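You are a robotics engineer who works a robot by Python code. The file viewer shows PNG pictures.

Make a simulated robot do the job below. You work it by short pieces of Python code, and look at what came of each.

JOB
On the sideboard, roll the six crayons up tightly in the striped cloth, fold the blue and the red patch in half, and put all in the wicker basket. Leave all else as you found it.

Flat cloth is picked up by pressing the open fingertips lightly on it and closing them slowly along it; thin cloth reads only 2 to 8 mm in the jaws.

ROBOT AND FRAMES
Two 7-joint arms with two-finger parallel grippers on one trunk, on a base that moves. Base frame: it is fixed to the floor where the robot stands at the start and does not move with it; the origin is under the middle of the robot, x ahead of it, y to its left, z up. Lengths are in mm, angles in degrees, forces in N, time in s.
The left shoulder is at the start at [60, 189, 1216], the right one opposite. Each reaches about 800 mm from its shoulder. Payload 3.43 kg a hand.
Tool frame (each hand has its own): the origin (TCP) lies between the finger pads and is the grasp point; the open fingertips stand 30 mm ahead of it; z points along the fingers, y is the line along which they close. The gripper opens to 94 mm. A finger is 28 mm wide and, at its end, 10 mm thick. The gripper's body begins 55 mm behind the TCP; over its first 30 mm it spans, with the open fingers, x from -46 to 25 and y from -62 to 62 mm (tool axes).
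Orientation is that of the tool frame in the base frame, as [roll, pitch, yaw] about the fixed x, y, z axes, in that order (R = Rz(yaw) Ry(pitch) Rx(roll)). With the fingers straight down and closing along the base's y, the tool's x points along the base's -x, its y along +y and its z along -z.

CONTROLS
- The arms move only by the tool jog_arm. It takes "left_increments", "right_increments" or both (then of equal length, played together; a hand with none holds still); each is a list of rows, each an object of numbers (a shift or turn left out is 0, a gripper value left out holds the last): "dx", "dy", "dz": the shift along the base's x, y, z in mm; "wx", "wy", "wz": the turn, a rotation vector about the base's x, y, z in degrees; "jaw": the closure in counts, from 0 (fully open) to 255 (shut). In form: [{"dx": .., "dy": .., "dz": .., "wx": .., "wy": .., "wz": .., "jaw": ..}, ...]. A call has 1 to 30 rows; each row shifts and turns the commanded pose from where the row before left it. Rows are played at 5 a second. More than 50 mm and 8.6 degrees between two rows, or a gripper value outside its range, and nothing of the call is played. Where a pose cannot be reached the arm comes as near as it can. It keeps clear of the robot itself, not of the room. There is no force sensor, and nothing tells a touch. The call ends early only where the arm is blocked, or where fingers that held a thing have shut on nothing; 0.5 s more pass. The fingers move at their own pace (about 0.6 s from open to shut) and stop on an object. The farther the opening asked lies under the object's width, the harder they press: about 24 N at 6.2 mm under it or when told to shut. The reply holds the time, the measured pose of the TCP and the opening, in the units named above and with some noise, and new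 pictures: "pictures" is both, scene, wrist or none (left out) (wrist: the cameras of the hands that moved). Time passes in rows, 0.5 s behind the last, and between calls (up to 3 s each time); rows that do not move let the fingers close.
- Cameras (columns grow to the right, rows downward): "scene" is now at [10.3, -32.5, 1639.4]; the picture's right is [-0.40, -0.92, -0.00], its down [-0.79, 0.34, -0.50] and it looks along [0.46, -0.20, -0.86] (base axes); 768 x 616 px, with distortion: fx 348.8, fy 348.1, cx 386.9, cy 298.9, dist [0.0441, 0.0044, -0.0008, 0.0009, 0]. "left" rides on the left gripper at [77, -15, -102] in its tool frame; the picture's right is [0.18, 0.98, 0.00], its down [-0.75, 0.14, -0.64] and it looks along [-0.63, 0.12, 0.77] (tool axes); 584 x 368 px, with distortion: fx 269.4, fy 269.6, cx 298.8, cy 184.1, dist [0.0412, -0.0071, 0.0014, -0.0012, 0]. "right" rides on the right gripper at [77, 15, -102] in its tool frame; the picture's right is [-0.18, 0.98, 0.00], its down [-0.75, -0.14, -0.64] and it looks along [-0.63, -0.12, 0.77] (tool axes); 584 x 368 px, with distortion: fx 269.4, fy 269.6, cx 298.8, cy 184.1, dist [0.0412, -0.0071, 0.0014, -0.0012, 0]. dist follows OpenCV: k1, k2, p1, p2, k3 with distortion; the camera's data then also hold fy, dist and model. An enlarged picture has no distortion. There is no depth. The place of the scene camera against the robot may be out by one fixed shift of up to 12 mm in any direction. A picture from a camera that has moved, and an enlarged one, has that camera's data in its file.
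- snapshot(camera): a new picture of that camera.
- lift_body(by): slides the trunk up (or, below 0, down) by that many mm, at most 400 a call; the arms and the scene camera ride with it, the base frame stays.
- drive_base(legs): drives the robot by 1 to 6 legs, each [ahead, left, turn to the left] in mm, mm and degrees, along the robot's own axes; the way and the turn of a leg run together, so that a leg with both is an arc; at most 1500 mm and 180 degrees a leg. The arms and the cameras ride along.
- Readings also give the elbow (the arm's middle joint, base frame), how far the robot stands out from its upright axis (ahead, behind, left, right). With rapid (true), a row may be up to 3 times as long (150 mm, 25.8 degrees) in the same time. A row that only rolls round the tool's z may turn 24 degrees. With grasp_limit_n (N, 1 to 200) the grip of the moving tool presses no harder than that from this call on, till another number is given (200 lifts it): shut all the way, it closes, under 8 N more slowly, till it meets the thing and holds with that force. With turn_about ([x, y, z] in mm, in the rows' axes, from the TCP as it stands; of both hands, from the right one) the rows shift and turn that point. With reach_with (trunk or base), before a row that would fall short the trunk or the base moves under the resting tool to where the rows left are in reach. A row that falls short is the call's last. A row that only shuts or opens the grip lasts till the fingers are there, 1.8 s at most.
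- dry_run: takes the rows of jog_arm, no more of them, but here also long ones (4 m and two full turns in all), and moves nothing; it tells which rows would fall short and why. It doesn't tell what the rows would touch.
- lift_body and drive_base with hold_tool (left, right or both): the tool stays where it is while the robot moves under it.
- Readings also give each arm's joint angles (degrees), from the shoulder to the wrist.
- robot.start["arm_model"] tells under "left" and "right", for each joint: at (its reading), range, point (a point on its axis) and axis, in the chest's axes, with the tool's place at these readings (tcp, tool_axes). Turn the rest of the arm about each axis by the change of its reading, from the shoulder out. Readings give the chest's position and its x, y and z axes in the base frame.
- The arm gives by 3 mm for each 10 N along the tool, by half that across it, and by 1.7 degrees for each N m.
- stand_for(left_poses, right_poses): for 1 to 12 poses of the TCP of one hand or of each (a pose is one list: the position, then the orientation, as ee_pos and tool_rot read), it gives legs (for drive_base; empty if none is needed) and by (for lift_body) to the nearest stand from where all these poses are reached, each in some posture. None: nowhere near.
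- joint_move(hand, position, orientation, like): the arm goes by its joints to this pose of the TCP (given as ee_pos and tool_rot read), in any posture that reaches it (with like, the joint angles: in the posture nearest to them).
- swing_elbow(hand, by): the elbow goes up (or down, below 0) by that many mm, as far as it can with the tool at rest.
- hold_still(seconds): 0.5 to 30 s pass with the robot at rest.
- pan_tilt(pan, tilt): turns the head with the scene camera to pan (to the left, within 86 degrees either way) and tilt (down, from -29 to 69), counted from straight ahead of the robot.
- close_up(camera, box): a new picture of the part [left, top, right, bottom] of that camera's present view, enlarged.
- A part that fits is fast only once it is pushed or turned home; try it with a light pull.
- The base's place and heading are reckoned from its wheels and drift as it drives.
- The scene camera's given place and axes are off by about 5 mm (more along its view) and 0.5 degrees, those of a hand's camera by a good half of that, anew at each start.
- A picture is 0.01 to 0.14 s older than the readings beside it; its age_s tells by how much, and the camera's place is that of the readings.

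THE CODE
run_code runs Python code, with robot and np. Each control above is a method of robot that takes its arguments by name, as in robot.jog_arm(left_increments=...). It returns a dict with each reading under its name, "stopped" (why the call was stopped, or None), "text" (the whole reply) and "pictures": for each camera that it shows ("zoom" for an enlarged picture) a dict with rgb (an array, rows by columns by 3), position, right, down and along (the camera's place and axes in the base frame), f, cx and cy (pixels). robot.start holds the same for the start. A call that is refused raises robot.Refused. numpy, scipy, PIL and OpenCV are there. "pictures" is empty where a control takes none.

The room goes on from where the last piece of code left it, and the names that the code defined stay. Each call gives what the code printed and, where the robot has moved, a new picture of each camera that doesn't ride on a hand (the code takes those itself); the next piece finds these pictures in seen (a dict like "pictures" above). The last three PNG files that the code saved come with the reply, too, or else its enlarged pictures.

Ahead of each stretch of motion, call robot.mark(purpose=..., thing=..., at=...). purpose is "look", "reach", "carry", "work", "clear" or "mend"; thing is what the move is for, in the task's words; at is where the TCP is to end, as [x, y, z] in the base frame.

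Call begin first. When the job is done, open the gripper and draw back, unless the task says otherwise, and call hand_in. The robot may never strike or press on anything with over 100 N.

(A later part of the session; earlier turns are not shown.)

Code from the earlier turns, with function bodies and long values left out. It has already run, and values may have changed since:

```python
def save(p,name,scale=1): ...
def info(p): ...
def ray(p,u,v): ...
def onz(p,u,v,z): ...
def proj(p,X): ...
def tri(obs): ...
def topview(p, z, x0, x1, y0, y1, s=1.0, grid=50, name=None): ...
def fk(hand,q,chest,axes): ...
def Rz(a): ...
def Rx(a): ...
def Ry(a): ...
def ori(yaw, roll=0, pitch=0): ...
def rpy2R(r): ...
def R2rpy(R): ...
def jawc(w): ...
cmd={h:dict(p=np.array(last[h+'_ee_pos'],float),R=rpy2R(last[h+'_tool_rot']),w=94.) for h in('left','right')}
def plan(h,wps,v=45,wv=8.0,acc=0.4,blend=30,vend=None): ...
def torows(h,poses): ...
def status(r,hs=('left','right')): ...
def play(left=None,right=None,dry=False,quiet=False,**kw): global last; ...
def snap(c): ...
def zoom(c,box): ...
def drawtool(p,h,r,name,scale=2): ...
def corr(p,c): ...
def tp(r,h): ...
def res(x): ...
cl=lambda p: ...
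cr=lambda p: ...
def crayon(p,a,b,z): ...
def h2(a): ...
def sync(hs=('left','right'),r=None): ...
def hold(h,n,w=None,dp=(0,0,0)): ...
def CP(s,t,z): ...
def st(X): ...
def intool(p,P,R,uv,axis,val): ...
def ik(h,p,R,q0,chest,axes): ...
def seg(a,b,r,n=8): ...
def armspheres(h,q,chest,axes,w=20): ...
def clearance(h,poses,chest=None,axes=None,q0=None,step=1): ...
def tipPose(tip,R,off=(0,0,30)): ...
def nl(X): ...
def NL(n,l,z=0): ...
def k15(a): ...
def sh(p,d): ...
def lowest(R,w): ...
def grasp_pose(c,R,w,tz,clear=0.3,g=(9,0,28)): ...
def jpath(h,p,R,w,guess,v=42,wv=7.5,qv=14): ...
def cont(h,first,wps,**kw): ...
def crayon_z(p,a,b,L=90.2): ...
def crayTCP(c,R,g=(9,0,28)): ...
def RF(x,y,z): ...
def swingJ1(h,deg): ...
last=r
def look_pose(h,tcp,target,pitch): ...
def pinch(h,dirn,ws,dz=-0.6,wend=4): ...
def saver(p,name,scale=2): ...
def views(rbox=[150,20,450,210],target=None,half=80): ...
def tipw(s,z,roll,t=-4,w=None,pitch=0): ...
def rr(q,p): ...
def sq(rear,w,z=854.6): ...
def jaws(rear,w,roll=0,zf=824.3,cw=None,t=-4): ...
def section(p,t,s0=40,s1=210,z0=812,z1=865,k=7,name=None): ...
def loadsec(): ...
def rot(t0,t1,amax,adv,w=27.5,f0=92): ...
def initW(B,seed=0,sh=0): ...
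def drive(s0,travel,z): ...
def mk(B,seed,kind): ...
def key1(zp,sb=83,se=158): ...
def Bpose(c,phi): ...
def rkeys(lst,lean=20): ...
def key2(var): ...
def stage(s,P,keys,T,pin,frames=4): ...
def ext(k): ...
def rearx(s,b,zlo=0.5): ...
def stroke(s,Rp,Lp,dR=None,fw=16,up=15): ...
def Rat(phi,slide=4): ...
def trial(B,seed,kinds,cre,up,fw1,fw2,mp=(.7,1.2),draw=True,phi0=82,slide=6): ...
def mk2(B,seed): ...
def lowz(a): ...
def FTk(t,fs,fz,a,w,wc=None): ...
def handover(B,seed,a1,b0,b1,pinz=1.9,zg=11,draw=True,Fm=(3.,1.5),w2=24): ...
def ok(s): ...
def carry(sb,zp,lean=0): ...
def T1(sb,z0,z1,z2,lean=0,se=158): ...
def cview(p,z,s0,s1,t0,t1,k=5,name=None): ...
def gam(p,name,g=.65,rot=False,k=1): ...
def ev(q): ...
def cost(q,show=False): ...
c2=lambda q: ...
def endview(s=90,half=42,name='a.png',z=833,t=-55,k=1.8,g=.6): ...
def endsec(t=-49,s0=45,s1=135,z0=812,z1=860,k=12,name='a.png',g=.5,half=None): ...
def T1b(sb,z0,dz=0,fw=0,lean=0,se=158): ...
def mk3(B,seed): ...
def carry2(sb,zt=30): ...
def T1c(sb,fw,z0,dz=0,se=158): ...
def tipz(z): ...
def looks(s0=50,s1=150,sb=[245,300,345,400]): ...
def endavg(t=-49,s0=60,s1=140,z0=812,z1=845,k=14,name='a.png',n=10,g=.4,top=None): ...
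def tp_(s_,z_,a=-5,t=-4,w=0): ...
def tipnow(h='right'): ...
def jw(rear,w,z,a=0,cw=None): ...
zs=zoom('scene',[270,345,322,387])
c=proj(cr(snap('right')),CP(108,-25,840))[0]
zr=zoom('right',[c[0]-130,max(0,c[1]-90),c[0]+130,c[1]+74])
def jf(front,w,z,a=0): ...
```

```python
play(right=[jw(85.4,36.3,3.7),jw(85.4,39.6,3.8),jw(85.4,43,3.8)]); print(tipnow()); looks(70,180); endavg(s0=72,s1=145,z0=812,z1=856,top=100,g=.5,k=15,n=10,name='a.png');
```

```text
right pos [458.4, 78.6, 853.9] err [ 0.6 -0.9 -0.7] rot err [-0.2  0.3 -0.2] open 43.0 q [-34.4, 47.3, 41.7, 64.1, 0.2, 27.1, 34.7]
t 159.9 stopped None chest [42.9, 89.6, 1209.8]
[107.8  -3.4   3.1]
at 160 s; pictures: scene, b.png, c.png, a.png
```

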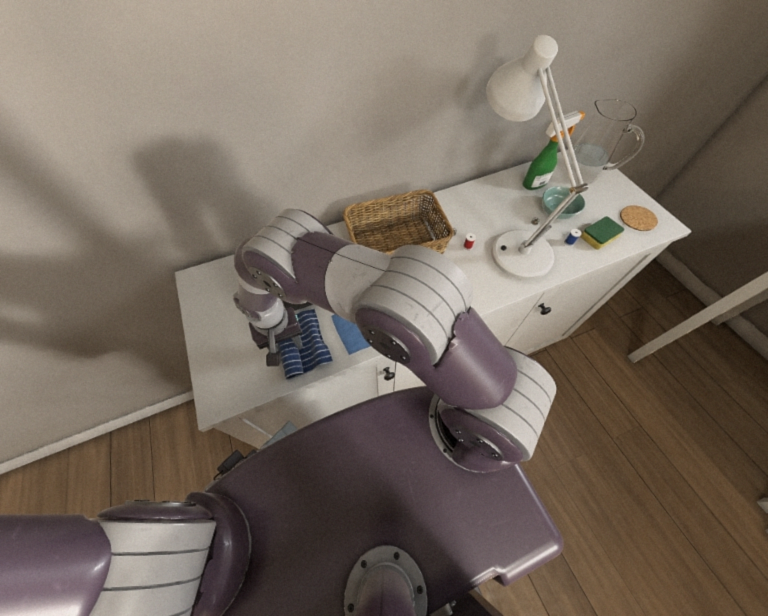

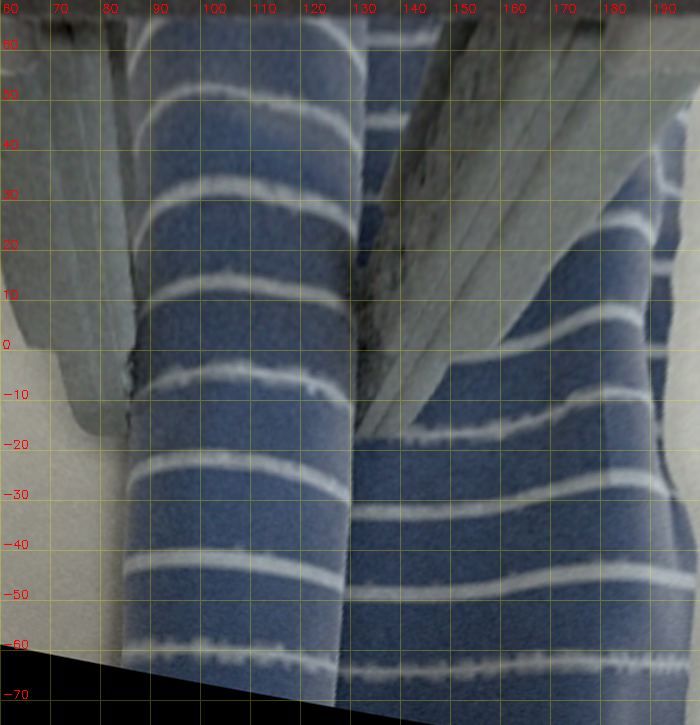

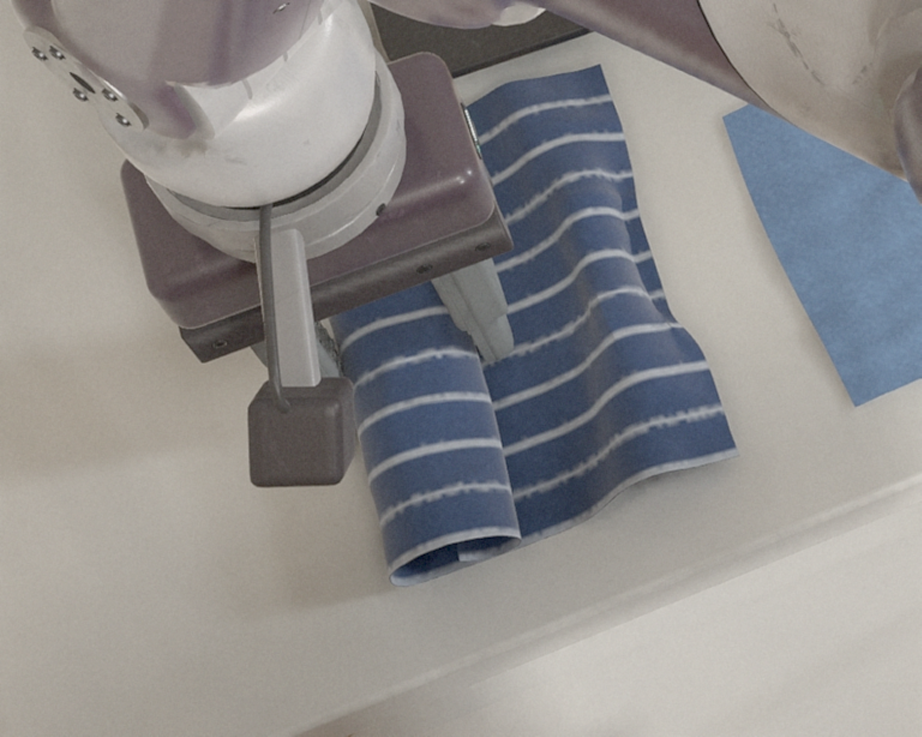

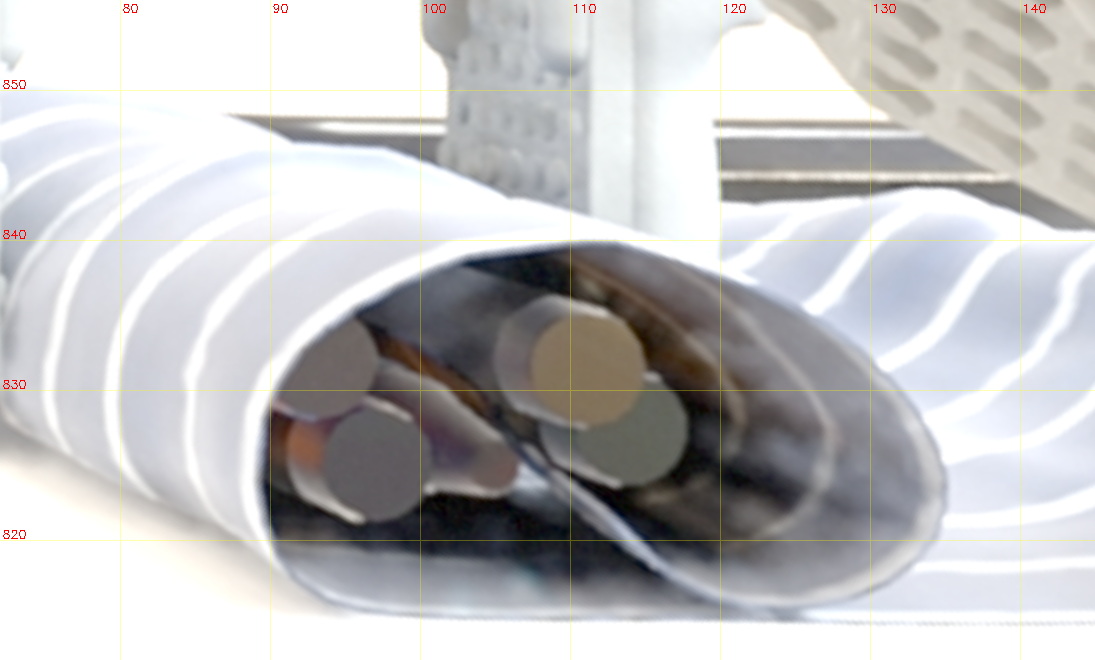

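```python
play(right=[jf(128.3,46.3,3.8),jf(128.3,49.6,3.8),jf(128.3,53,3.8),jf(128.3,56.3,3.8)]); print(tipnow()); looks(65,175); endavg(s0=65,s1=145,z0=812,z1=852,top=100,g=.5,k=14,n=10,name='a.png');
```

```text
right pos [459.6, 84.8, 853.4] err [ 0.7 -1.4 -1.2] rot err [-0.   0.4 -0.2] open 55.9 q [-35.1, 48.1, 41.2, 63.3, 0.4, 27.7, 35.1]
t 161.3 stopped None chest [42.9, 89.6, 1209.8]
[101.5  -3.3   2.6]
at 161 s; pictures: scene, b.png, c.png, a.png
```

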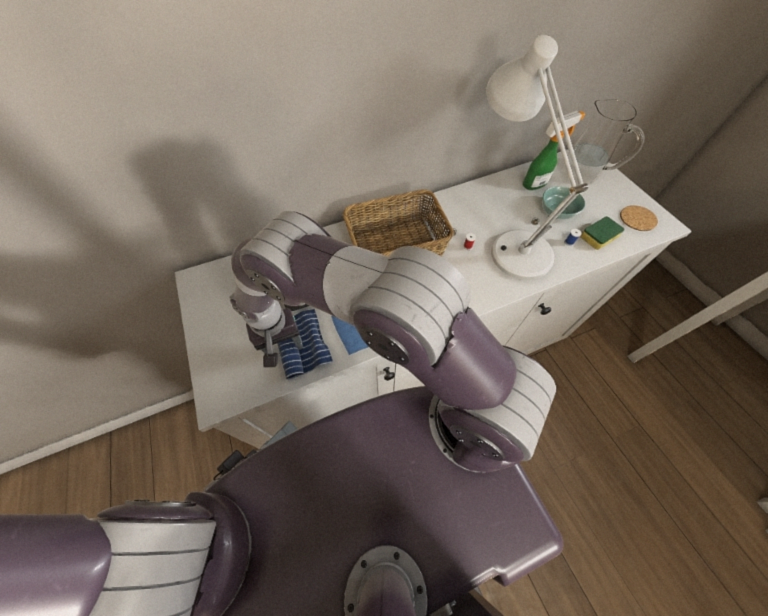

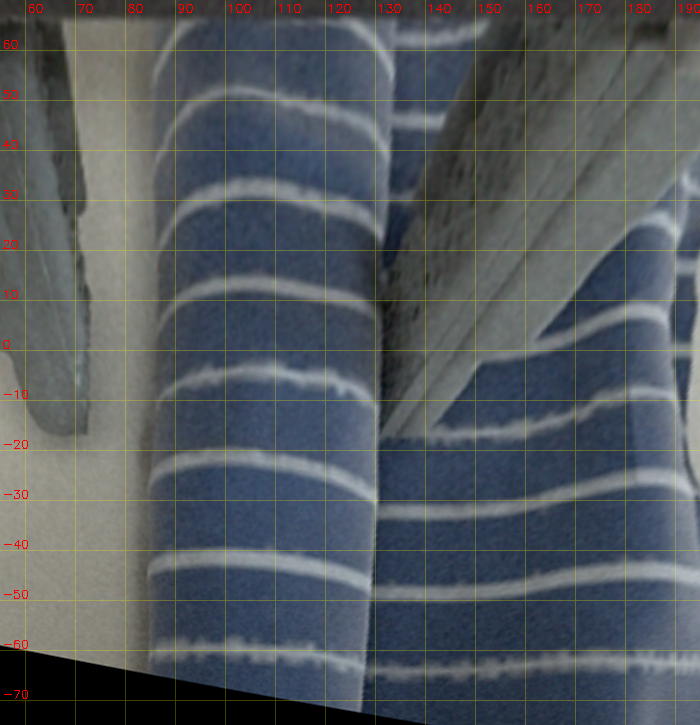

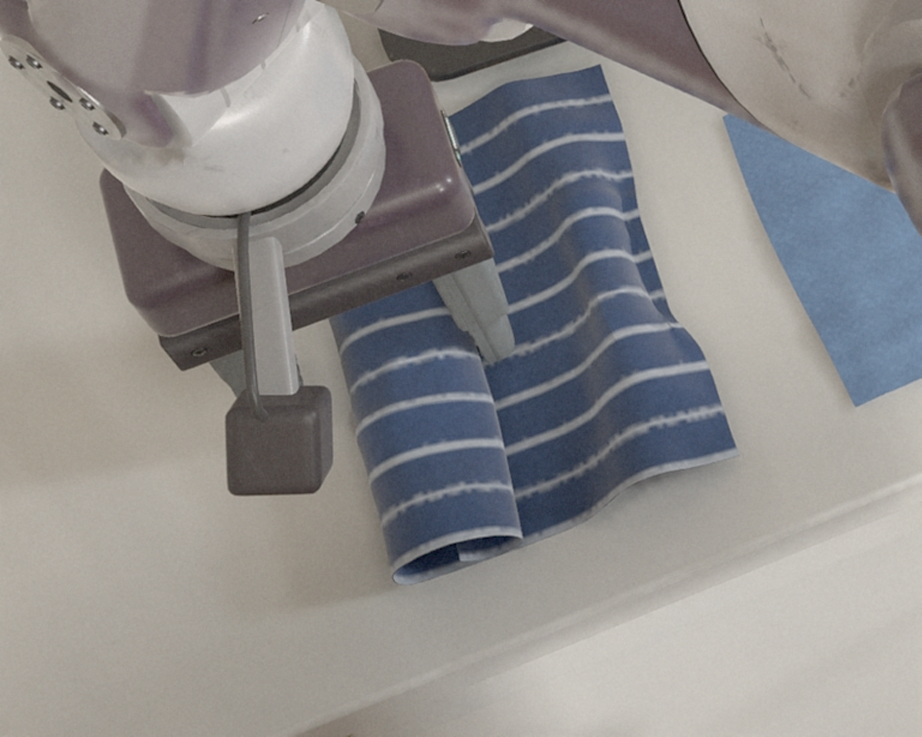

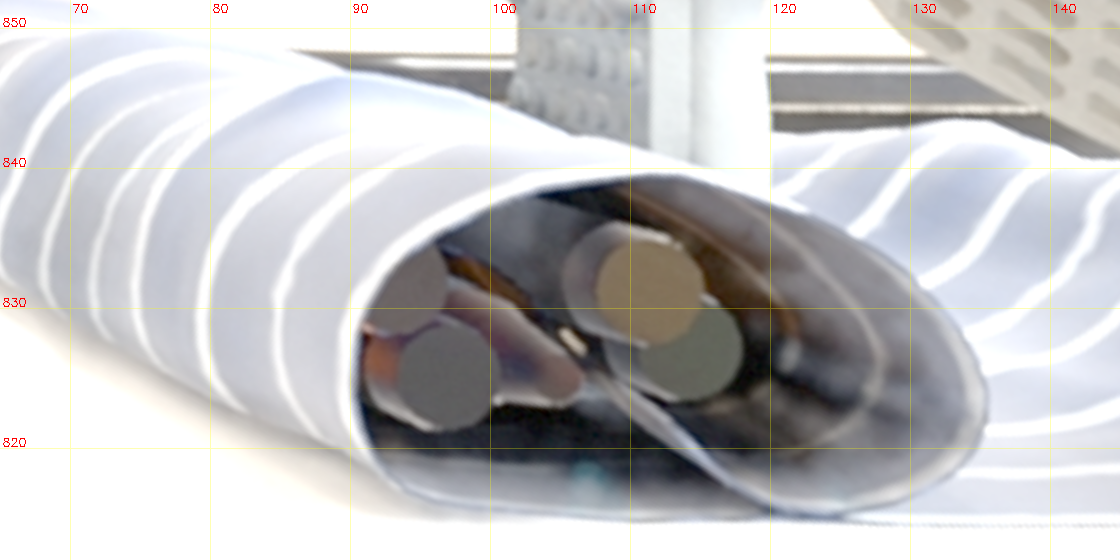

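```python
robot.mark(purpose='mend',thing='striped cloth, hem caught on a crayon',at=list(map(float,jf(111,56,13)[0])))
pl=[jf(131,56.3,6),jf(133,56.3,15),jf(131,56.3,26),jf(122,56.3,31),jf(113,56.3,29),jf(111,56.3,23),jf(111,56.3,18),jf(111,56.3,15),jf(111,56.3,13.3)]
play(right=pl); print(tipnow()); looks(65,175); endavg(s0=65,s1=145,z0=812,z1=852,top=100,g=.5,k=14,n=10,name='a.png');
```

```text
right pos [461.9, 102.6, 863.0] err [ 0.3 -0.7 -1.1] rot err [-0.   0.4 -0.2] open 55.9 q [-37.0, 48.4, 39.5, 62.4, 0.4, 29.9, 37.0]
t 163.5 stopped None chest [42.9, 89.6, 1209.8]
[83.5 -3.8 12.2]
at 164 s; pictures: scene, b.png, c.png, a.png
```

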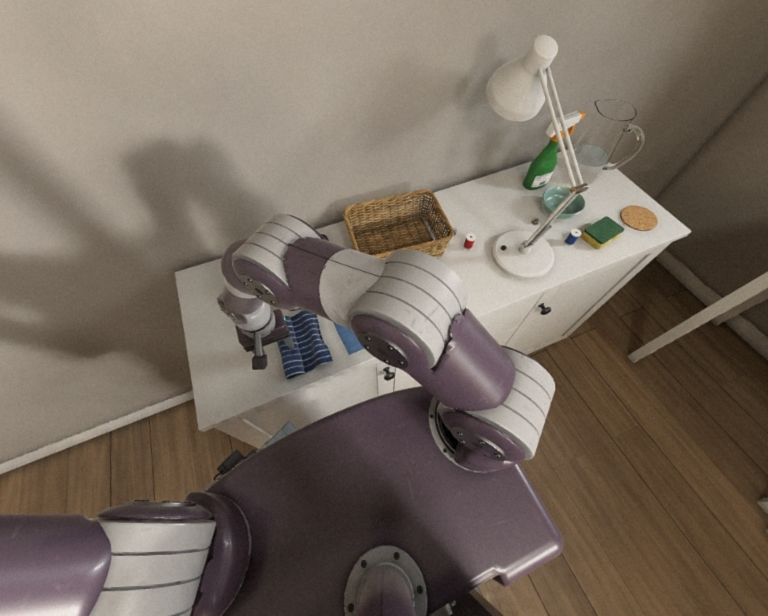

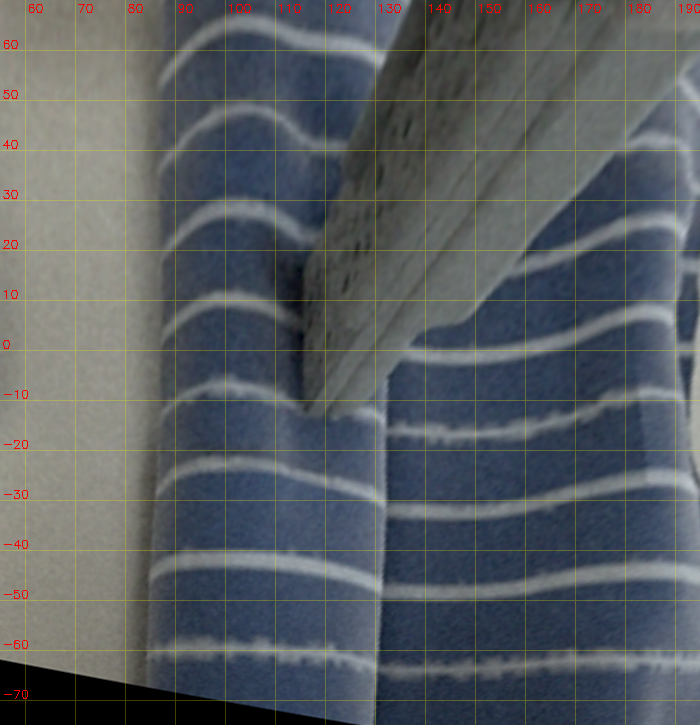

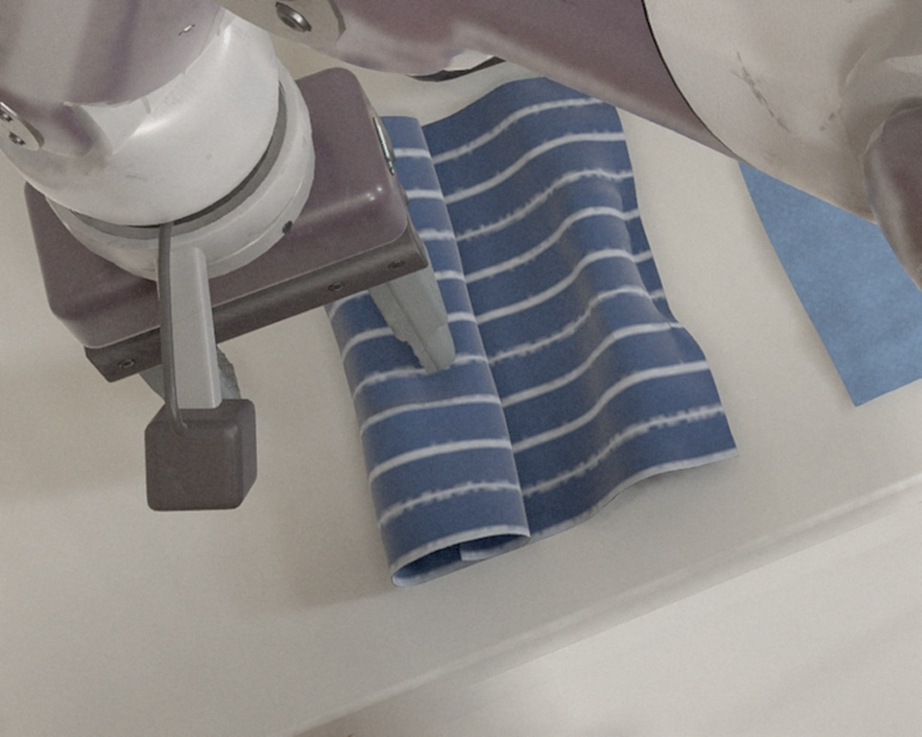

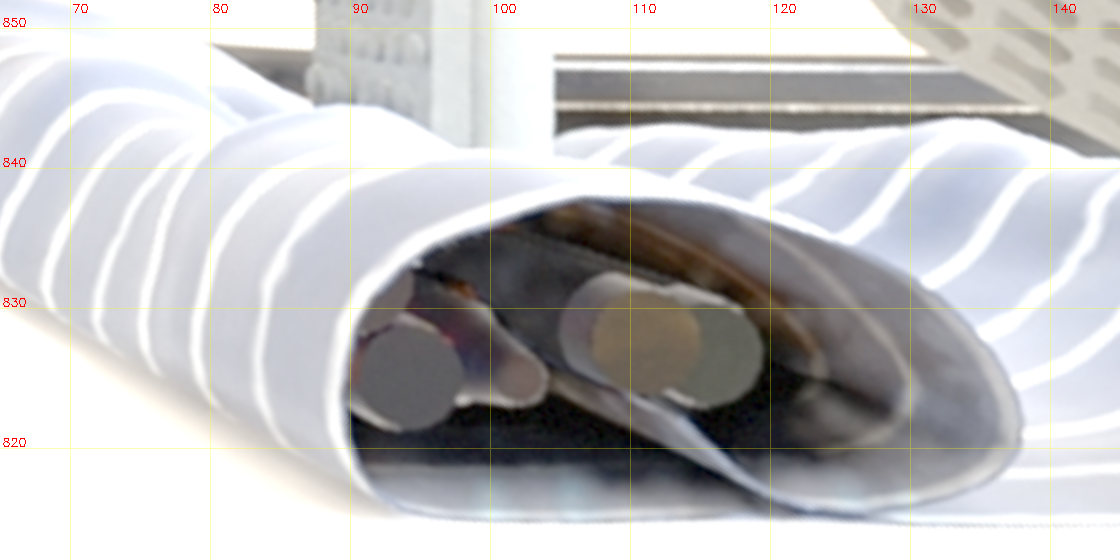

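```python
print(tipnow(), last['t'], last['right_opening'])
play(right=[jf(111,56.3,11.8),jf(111,56.3,10.6)]); print(tipnow(), np.array(last['right_ee_pos'])-cmd['right']['p']); looks(65,175); endavg(s0=80,s1=142,z0=812,z1=845,top=90,g=.5,k=18,n=14,name='a.png');
```

```text
[83.5 -3.8 12.2] 163.5 55.9
right pos [462.2, 102.8, 860.4] err [ 0.6 -0.5 -1. ] rot err [-0.   0.4 -0.2] open 56.2 q [-37.0, 48.9, 39.5, 62.0, 0.4, 29.9, 37.1]
t 164.2 stopped None chest [42.8, 89.6, 1209.8]
[83.3 -3.5  9.6] [ 0.6 -0.5 -1. ]
at 164 s; pictures: scene, b.png, c.png, a.png
```

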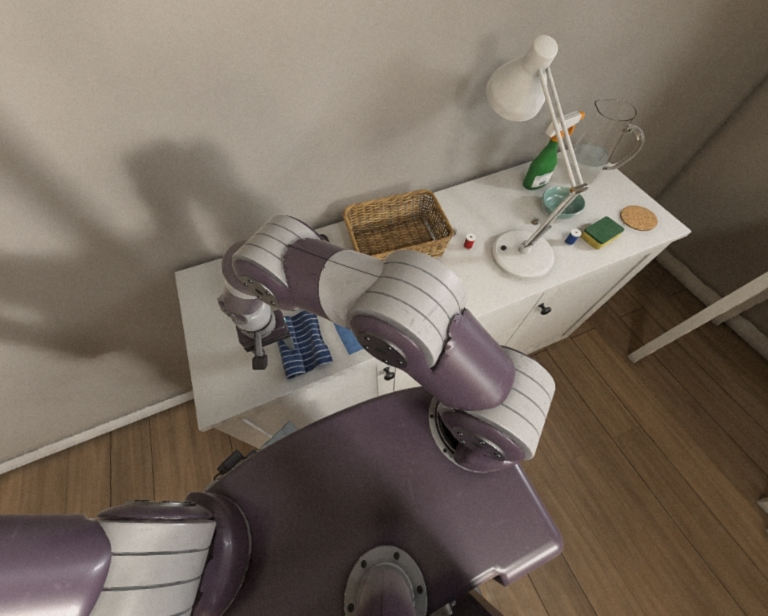

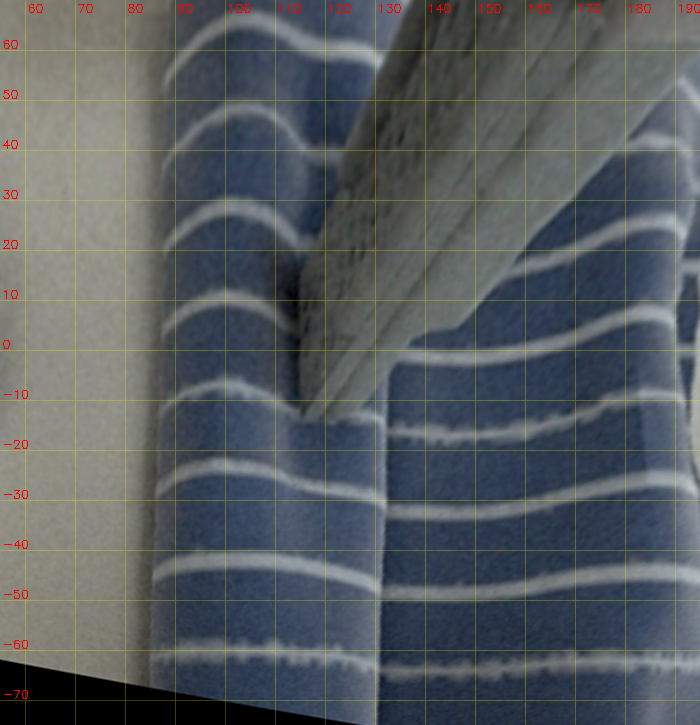

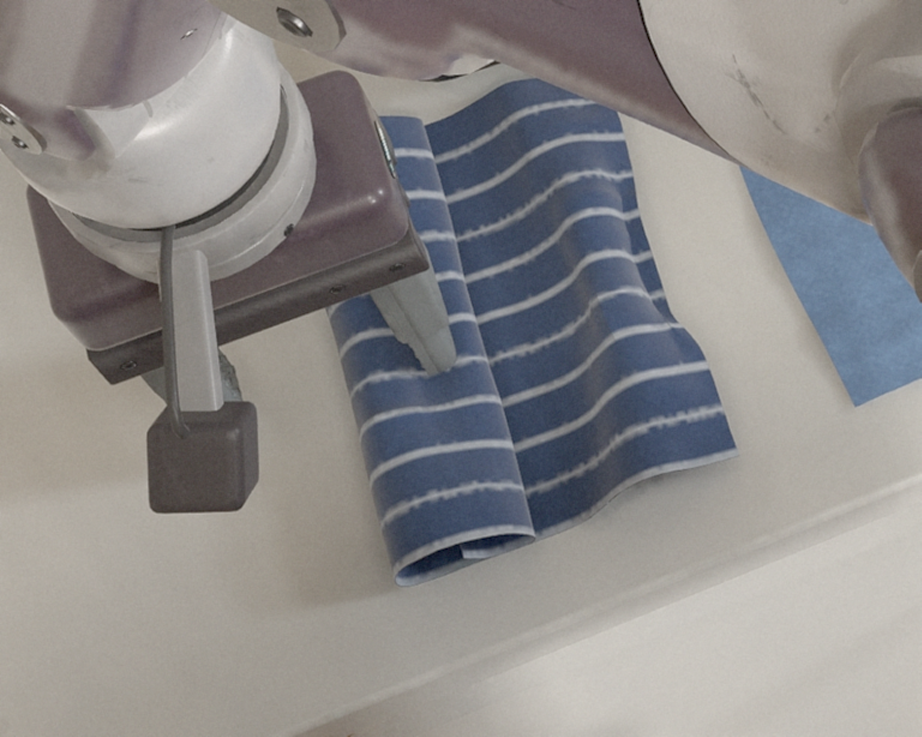

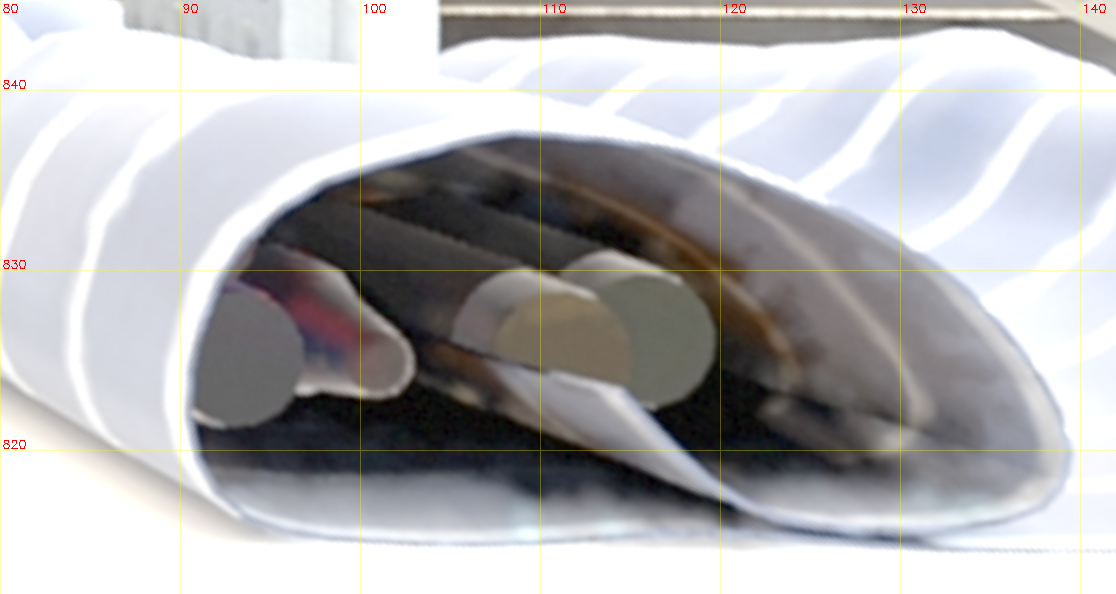

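```python
robot.mark(purpose='work',thing='striped cloth, rolling it round the crayons',at=list(map(float,jf(120,56,10)[0])))
play(right=[jf(111.5,56.3,9.7),jf(114,56.3,9.6),jf(117,56.3,9.6),jf(119.5,56.3,9.6)]); print(tipnow(), np.array(last['right_ee_pos'])-cmd['right']['p']); looks(65,175); endavg(s0=83,s1=145,z0=812,z1=845,top=90,g=.5,k=18,n=14,name='a.png');
```

```text
right pos [460.5, 94.3, 860.3] err [ 0.2 -0.6 -0.1] rot err [-0.1  0.3 -0.2] open 55.9 q [-36.1, 47.9, 40.3, 63.1, 0.2, 28.9, 36.4]
t 165.3 stopped None chest [42.7, 89.6, 1209.8]
[92.  -3.8  9.5] [ 0.2 -0.6 -0.1]
at 165 s; pictures: scene, b.png, c.png, a.png
```

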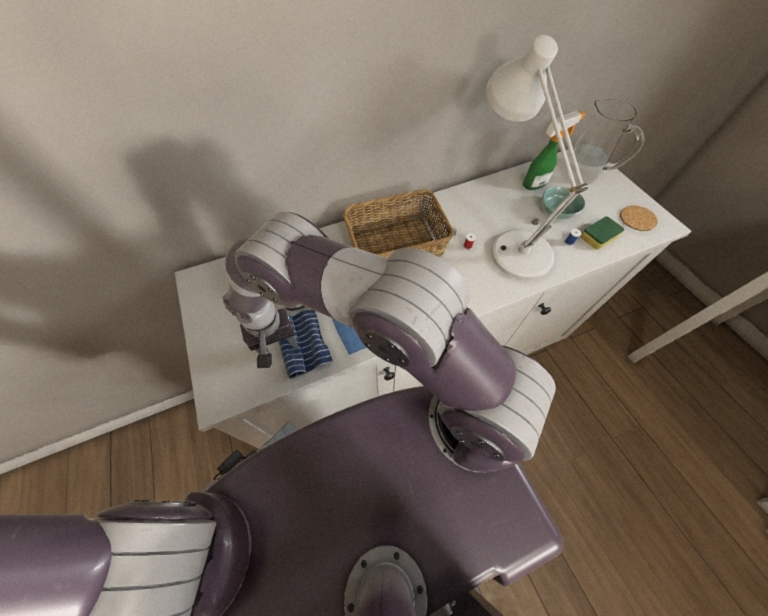

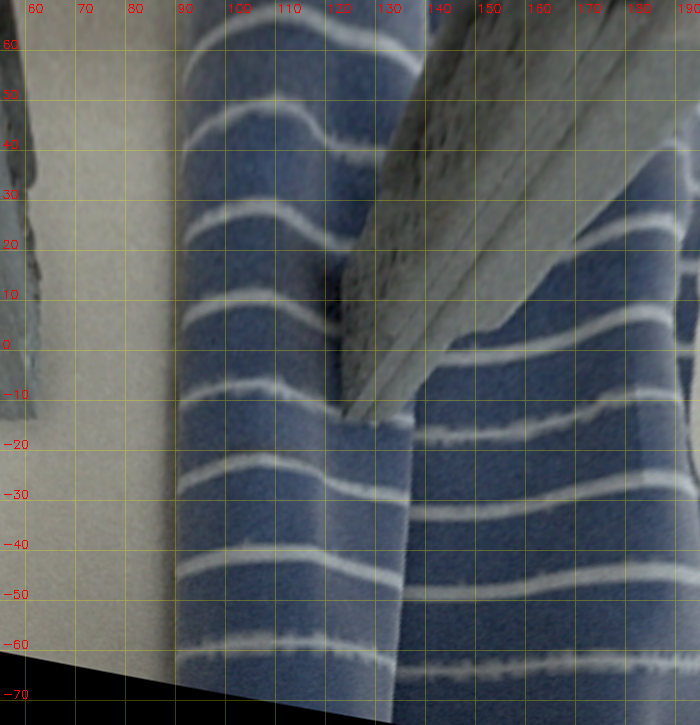

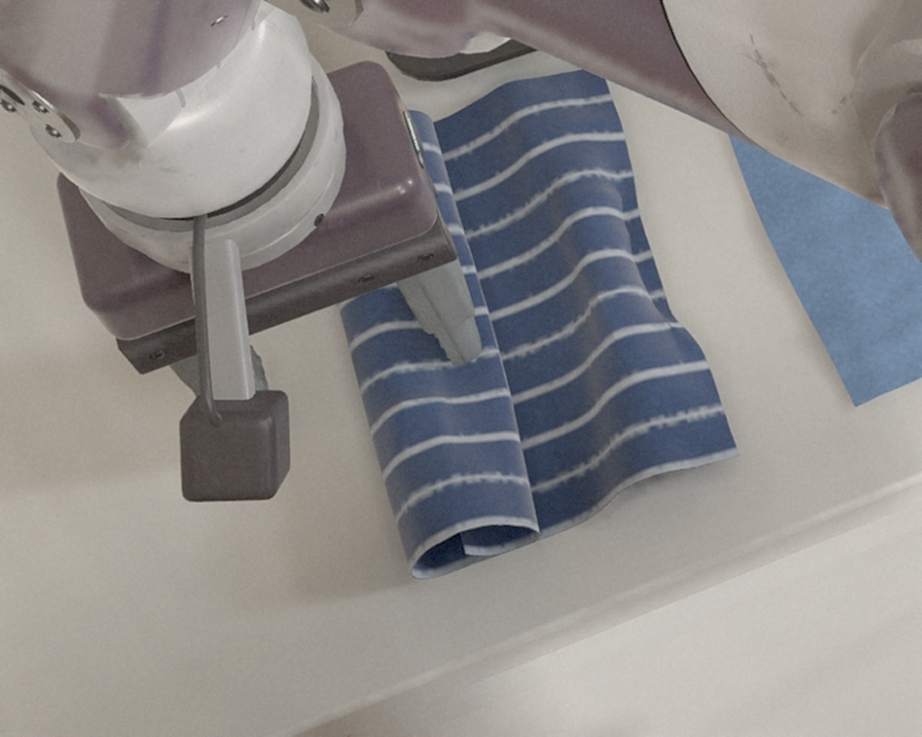

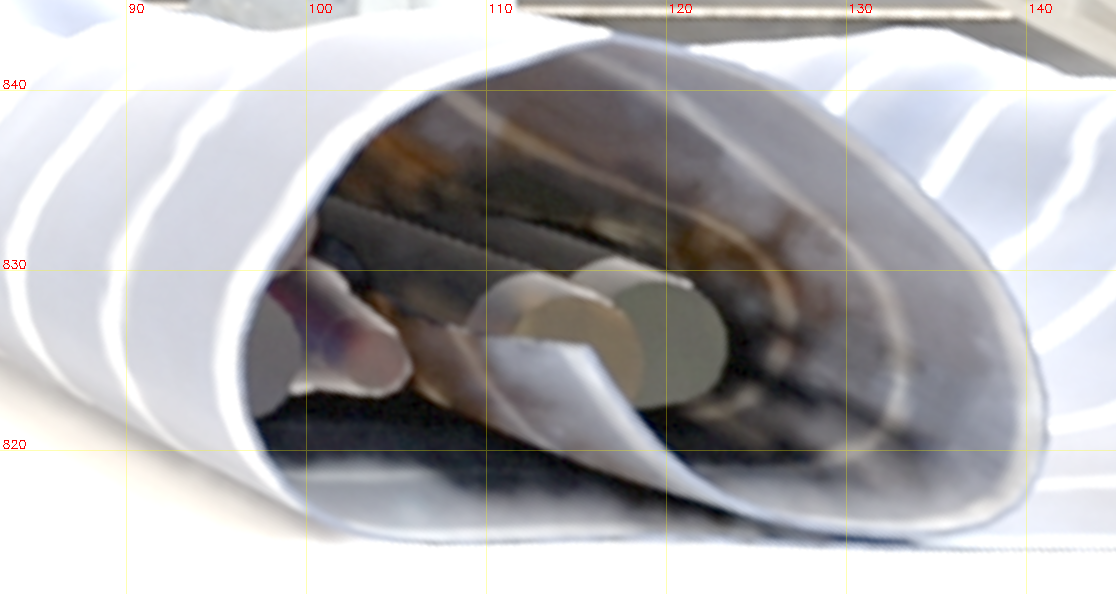

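```python
print(tipnow(), last['t'], last['right_opening'])
robot.mark(purpose='mend',thing='striped cloth, hem caught on a crayon',at=list(map(float,jf(96,56,9.5)[0])))
play(right=[jf(s_,56.3,9.5) for s_ in(117,113,109,105,101,98,96)]); print(tipnow(), np.array(last['right_ee_pos'])-cmd['right']['p']); looks(55,165); endavg(s0=72,s1=134,z0=812,z1=845,top=90,g=.5,k=18,n=14,name='a.png');
```

```text
[92.  -3.8  9.5] 165.3 55.9
right pos [464.1, 117.6, 860.1] err [ 0.2 -0.5 -0.2] rot err [-0.2  0.3 -0.2] open 56.2 q [-38.6, 50.9, 37.9, 60.0, 0.0, 31.6, 38.9]
t 167.2 stopped None chest [42.6, 89.6, 1209.8]
[68.5 -3.9  9.3] [ 0.2 -0.5 -0.2]
at 167 s; pictures: scene, b.png, c.png, a.png
```

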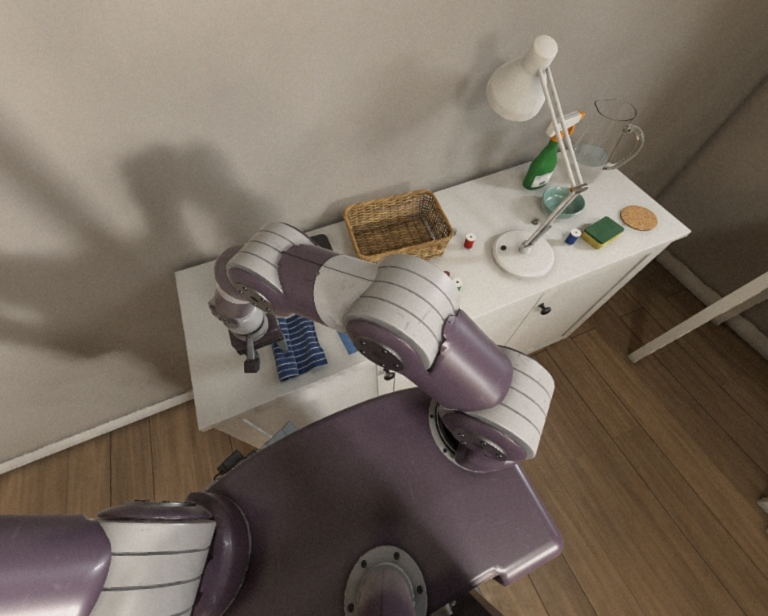

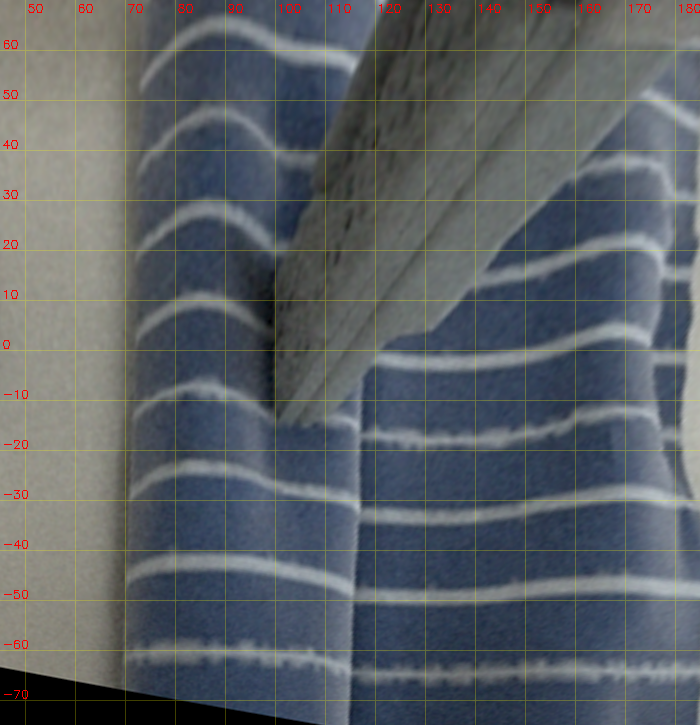

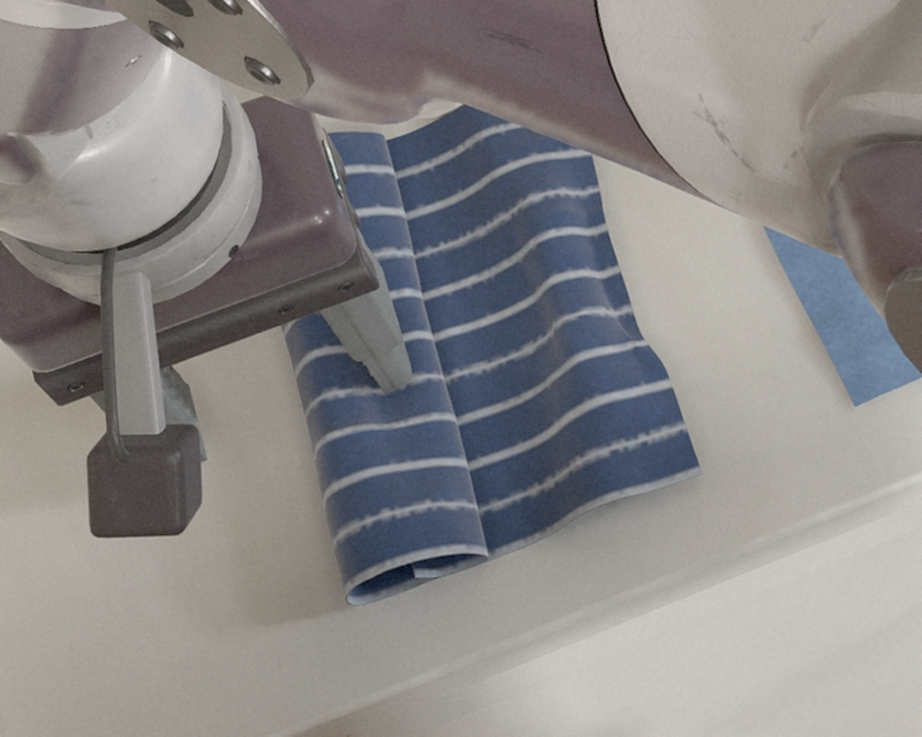

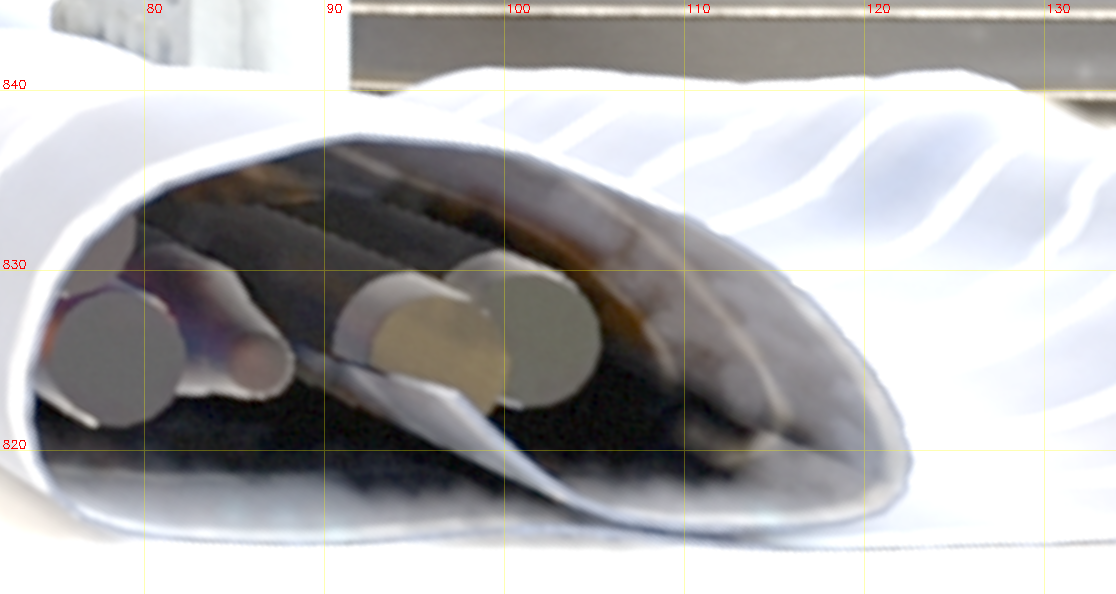

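```python
print(tipnow(), last['t'], last['right_opening'])
robot.mark(purpose='mend',thing='striped cloth, hem caught on a crayon',at=list(map(float,jf(89,56,9.6)[0])))
pl=[jf(96.5,56.3,14),jf(100,56.3,19),jf(105,56.3,18),jf(105.5,56.3,13),jf(105,56.3,10),jf(102,56.3,9.7),jf(98,56.3,9.7),jf(94,56.3,9.7),jf(91,56.3,9.7),jf(89,56.3,9.6)]
play(right=pl); print(tipnow(), np.array(last['right_ee_pos'])-cmd['right']['p']); looks(50,170); endavg(s0=64,s1=126,z0=812,z1=845,top=90,g=.5,k=18,n=14,name='a.png');
```

```text
[68.5 -3.9  9.3] 167.2 56.2
right pos [465.0, 124.5, 860.1] err [-0.  -0.5 -0.3] rot err [-0.2  0.3 -0.2] open 56.2 q [-39.3, 51.7, 37.1, 59.2, 0.1, 32.3, 39.6]
t 169.7 stopped None chest [42.6, 89.6, 1209.8]
[61.5 -4.1  9.3] [-0.  -0.5 -0.3]
at 170 s; pictures: scene, b.png, c.png, a.png
```

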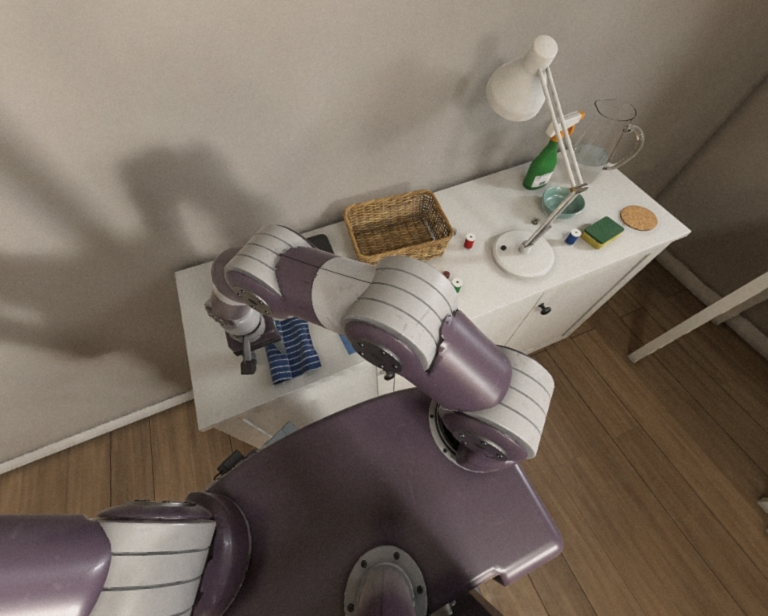

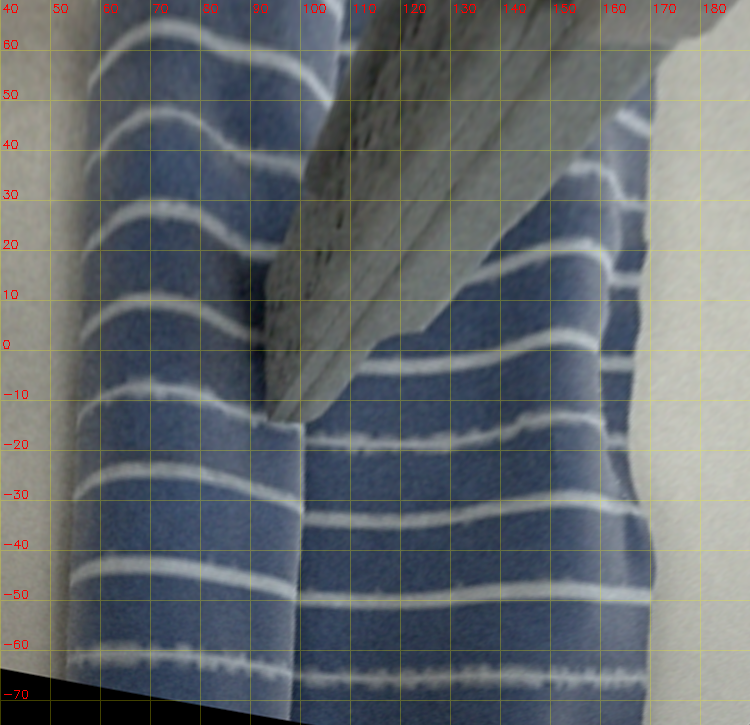

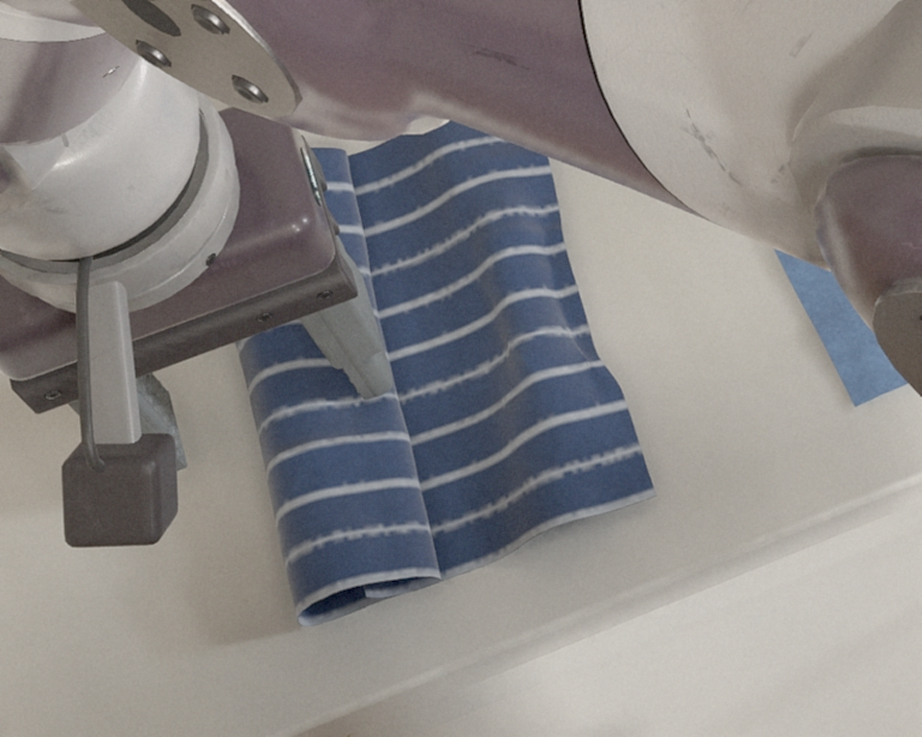

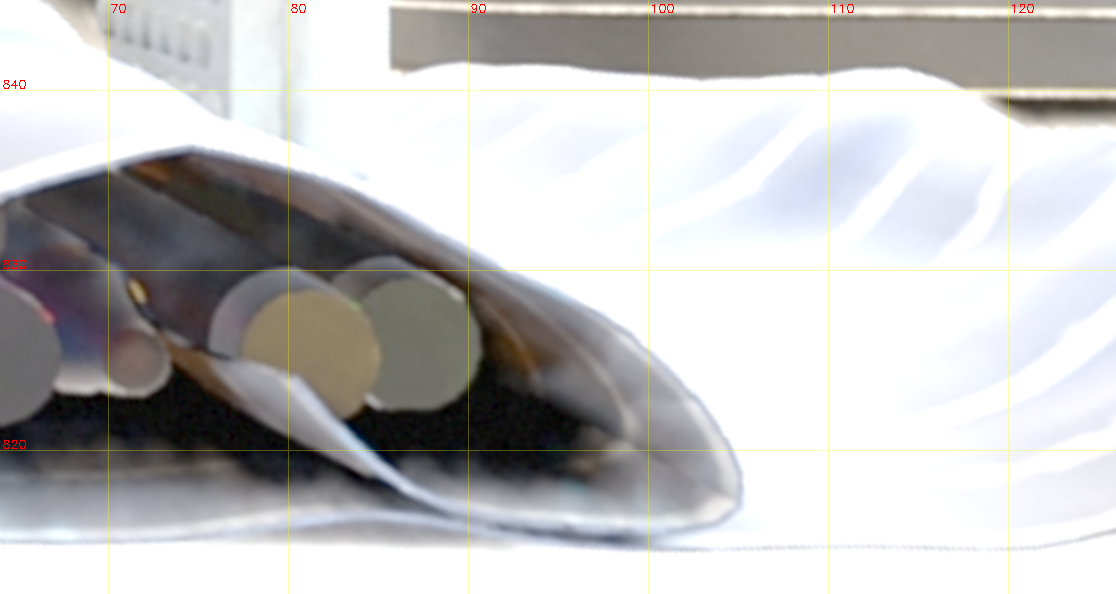

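```python
print(tipnow(), last['t'], last['right_opening'])
robot.mark(purpose='mend',thing='striped cloth, hem caught on a crayon',at=list(map(float,jf(62,56,9.3)[0])))
pl=[jf(90,56.3,15),jf(88,56.3,22),jf(81,56.3,25.5),jf(73,56.3,24.5),jf(70.5,56.3,19),jf(70,56.3,14),jf(70,56.3,11),jf(69.5,56.3,9.4),jf(67,56.3,9.2),jf(64,56.3,9.2),jf(61.5,56.3,9.2)]
play(right=pl); print(tipnow(), np.array(last['right_ee_pos'])-cmd['right']['p']); looks(35,165); endavg(s0=48,s1=112,z0=812,z1=845,top=90,g=.5,k=18,n=14,name='a.png');
```

```text
[61.5 -4.1  9.3] 169.7 56.2
right pos [470.1, 151.7, 860.0] err [ 0.8 -0.5  0. ] rot err [-0.2  0.3 -0.2] open 56.2 q [-41.8, 55.7, 33.8, 55.1, 0.0, 35.8, 42.3]
t 172.1 stopped None chest [42.6, 89.7, 1209.8]
[33.9 -3.3  9.2] [ 0.8 -0.5  0. ]
at 172 s; pictures: scene, b.png, c.png, a.png
```

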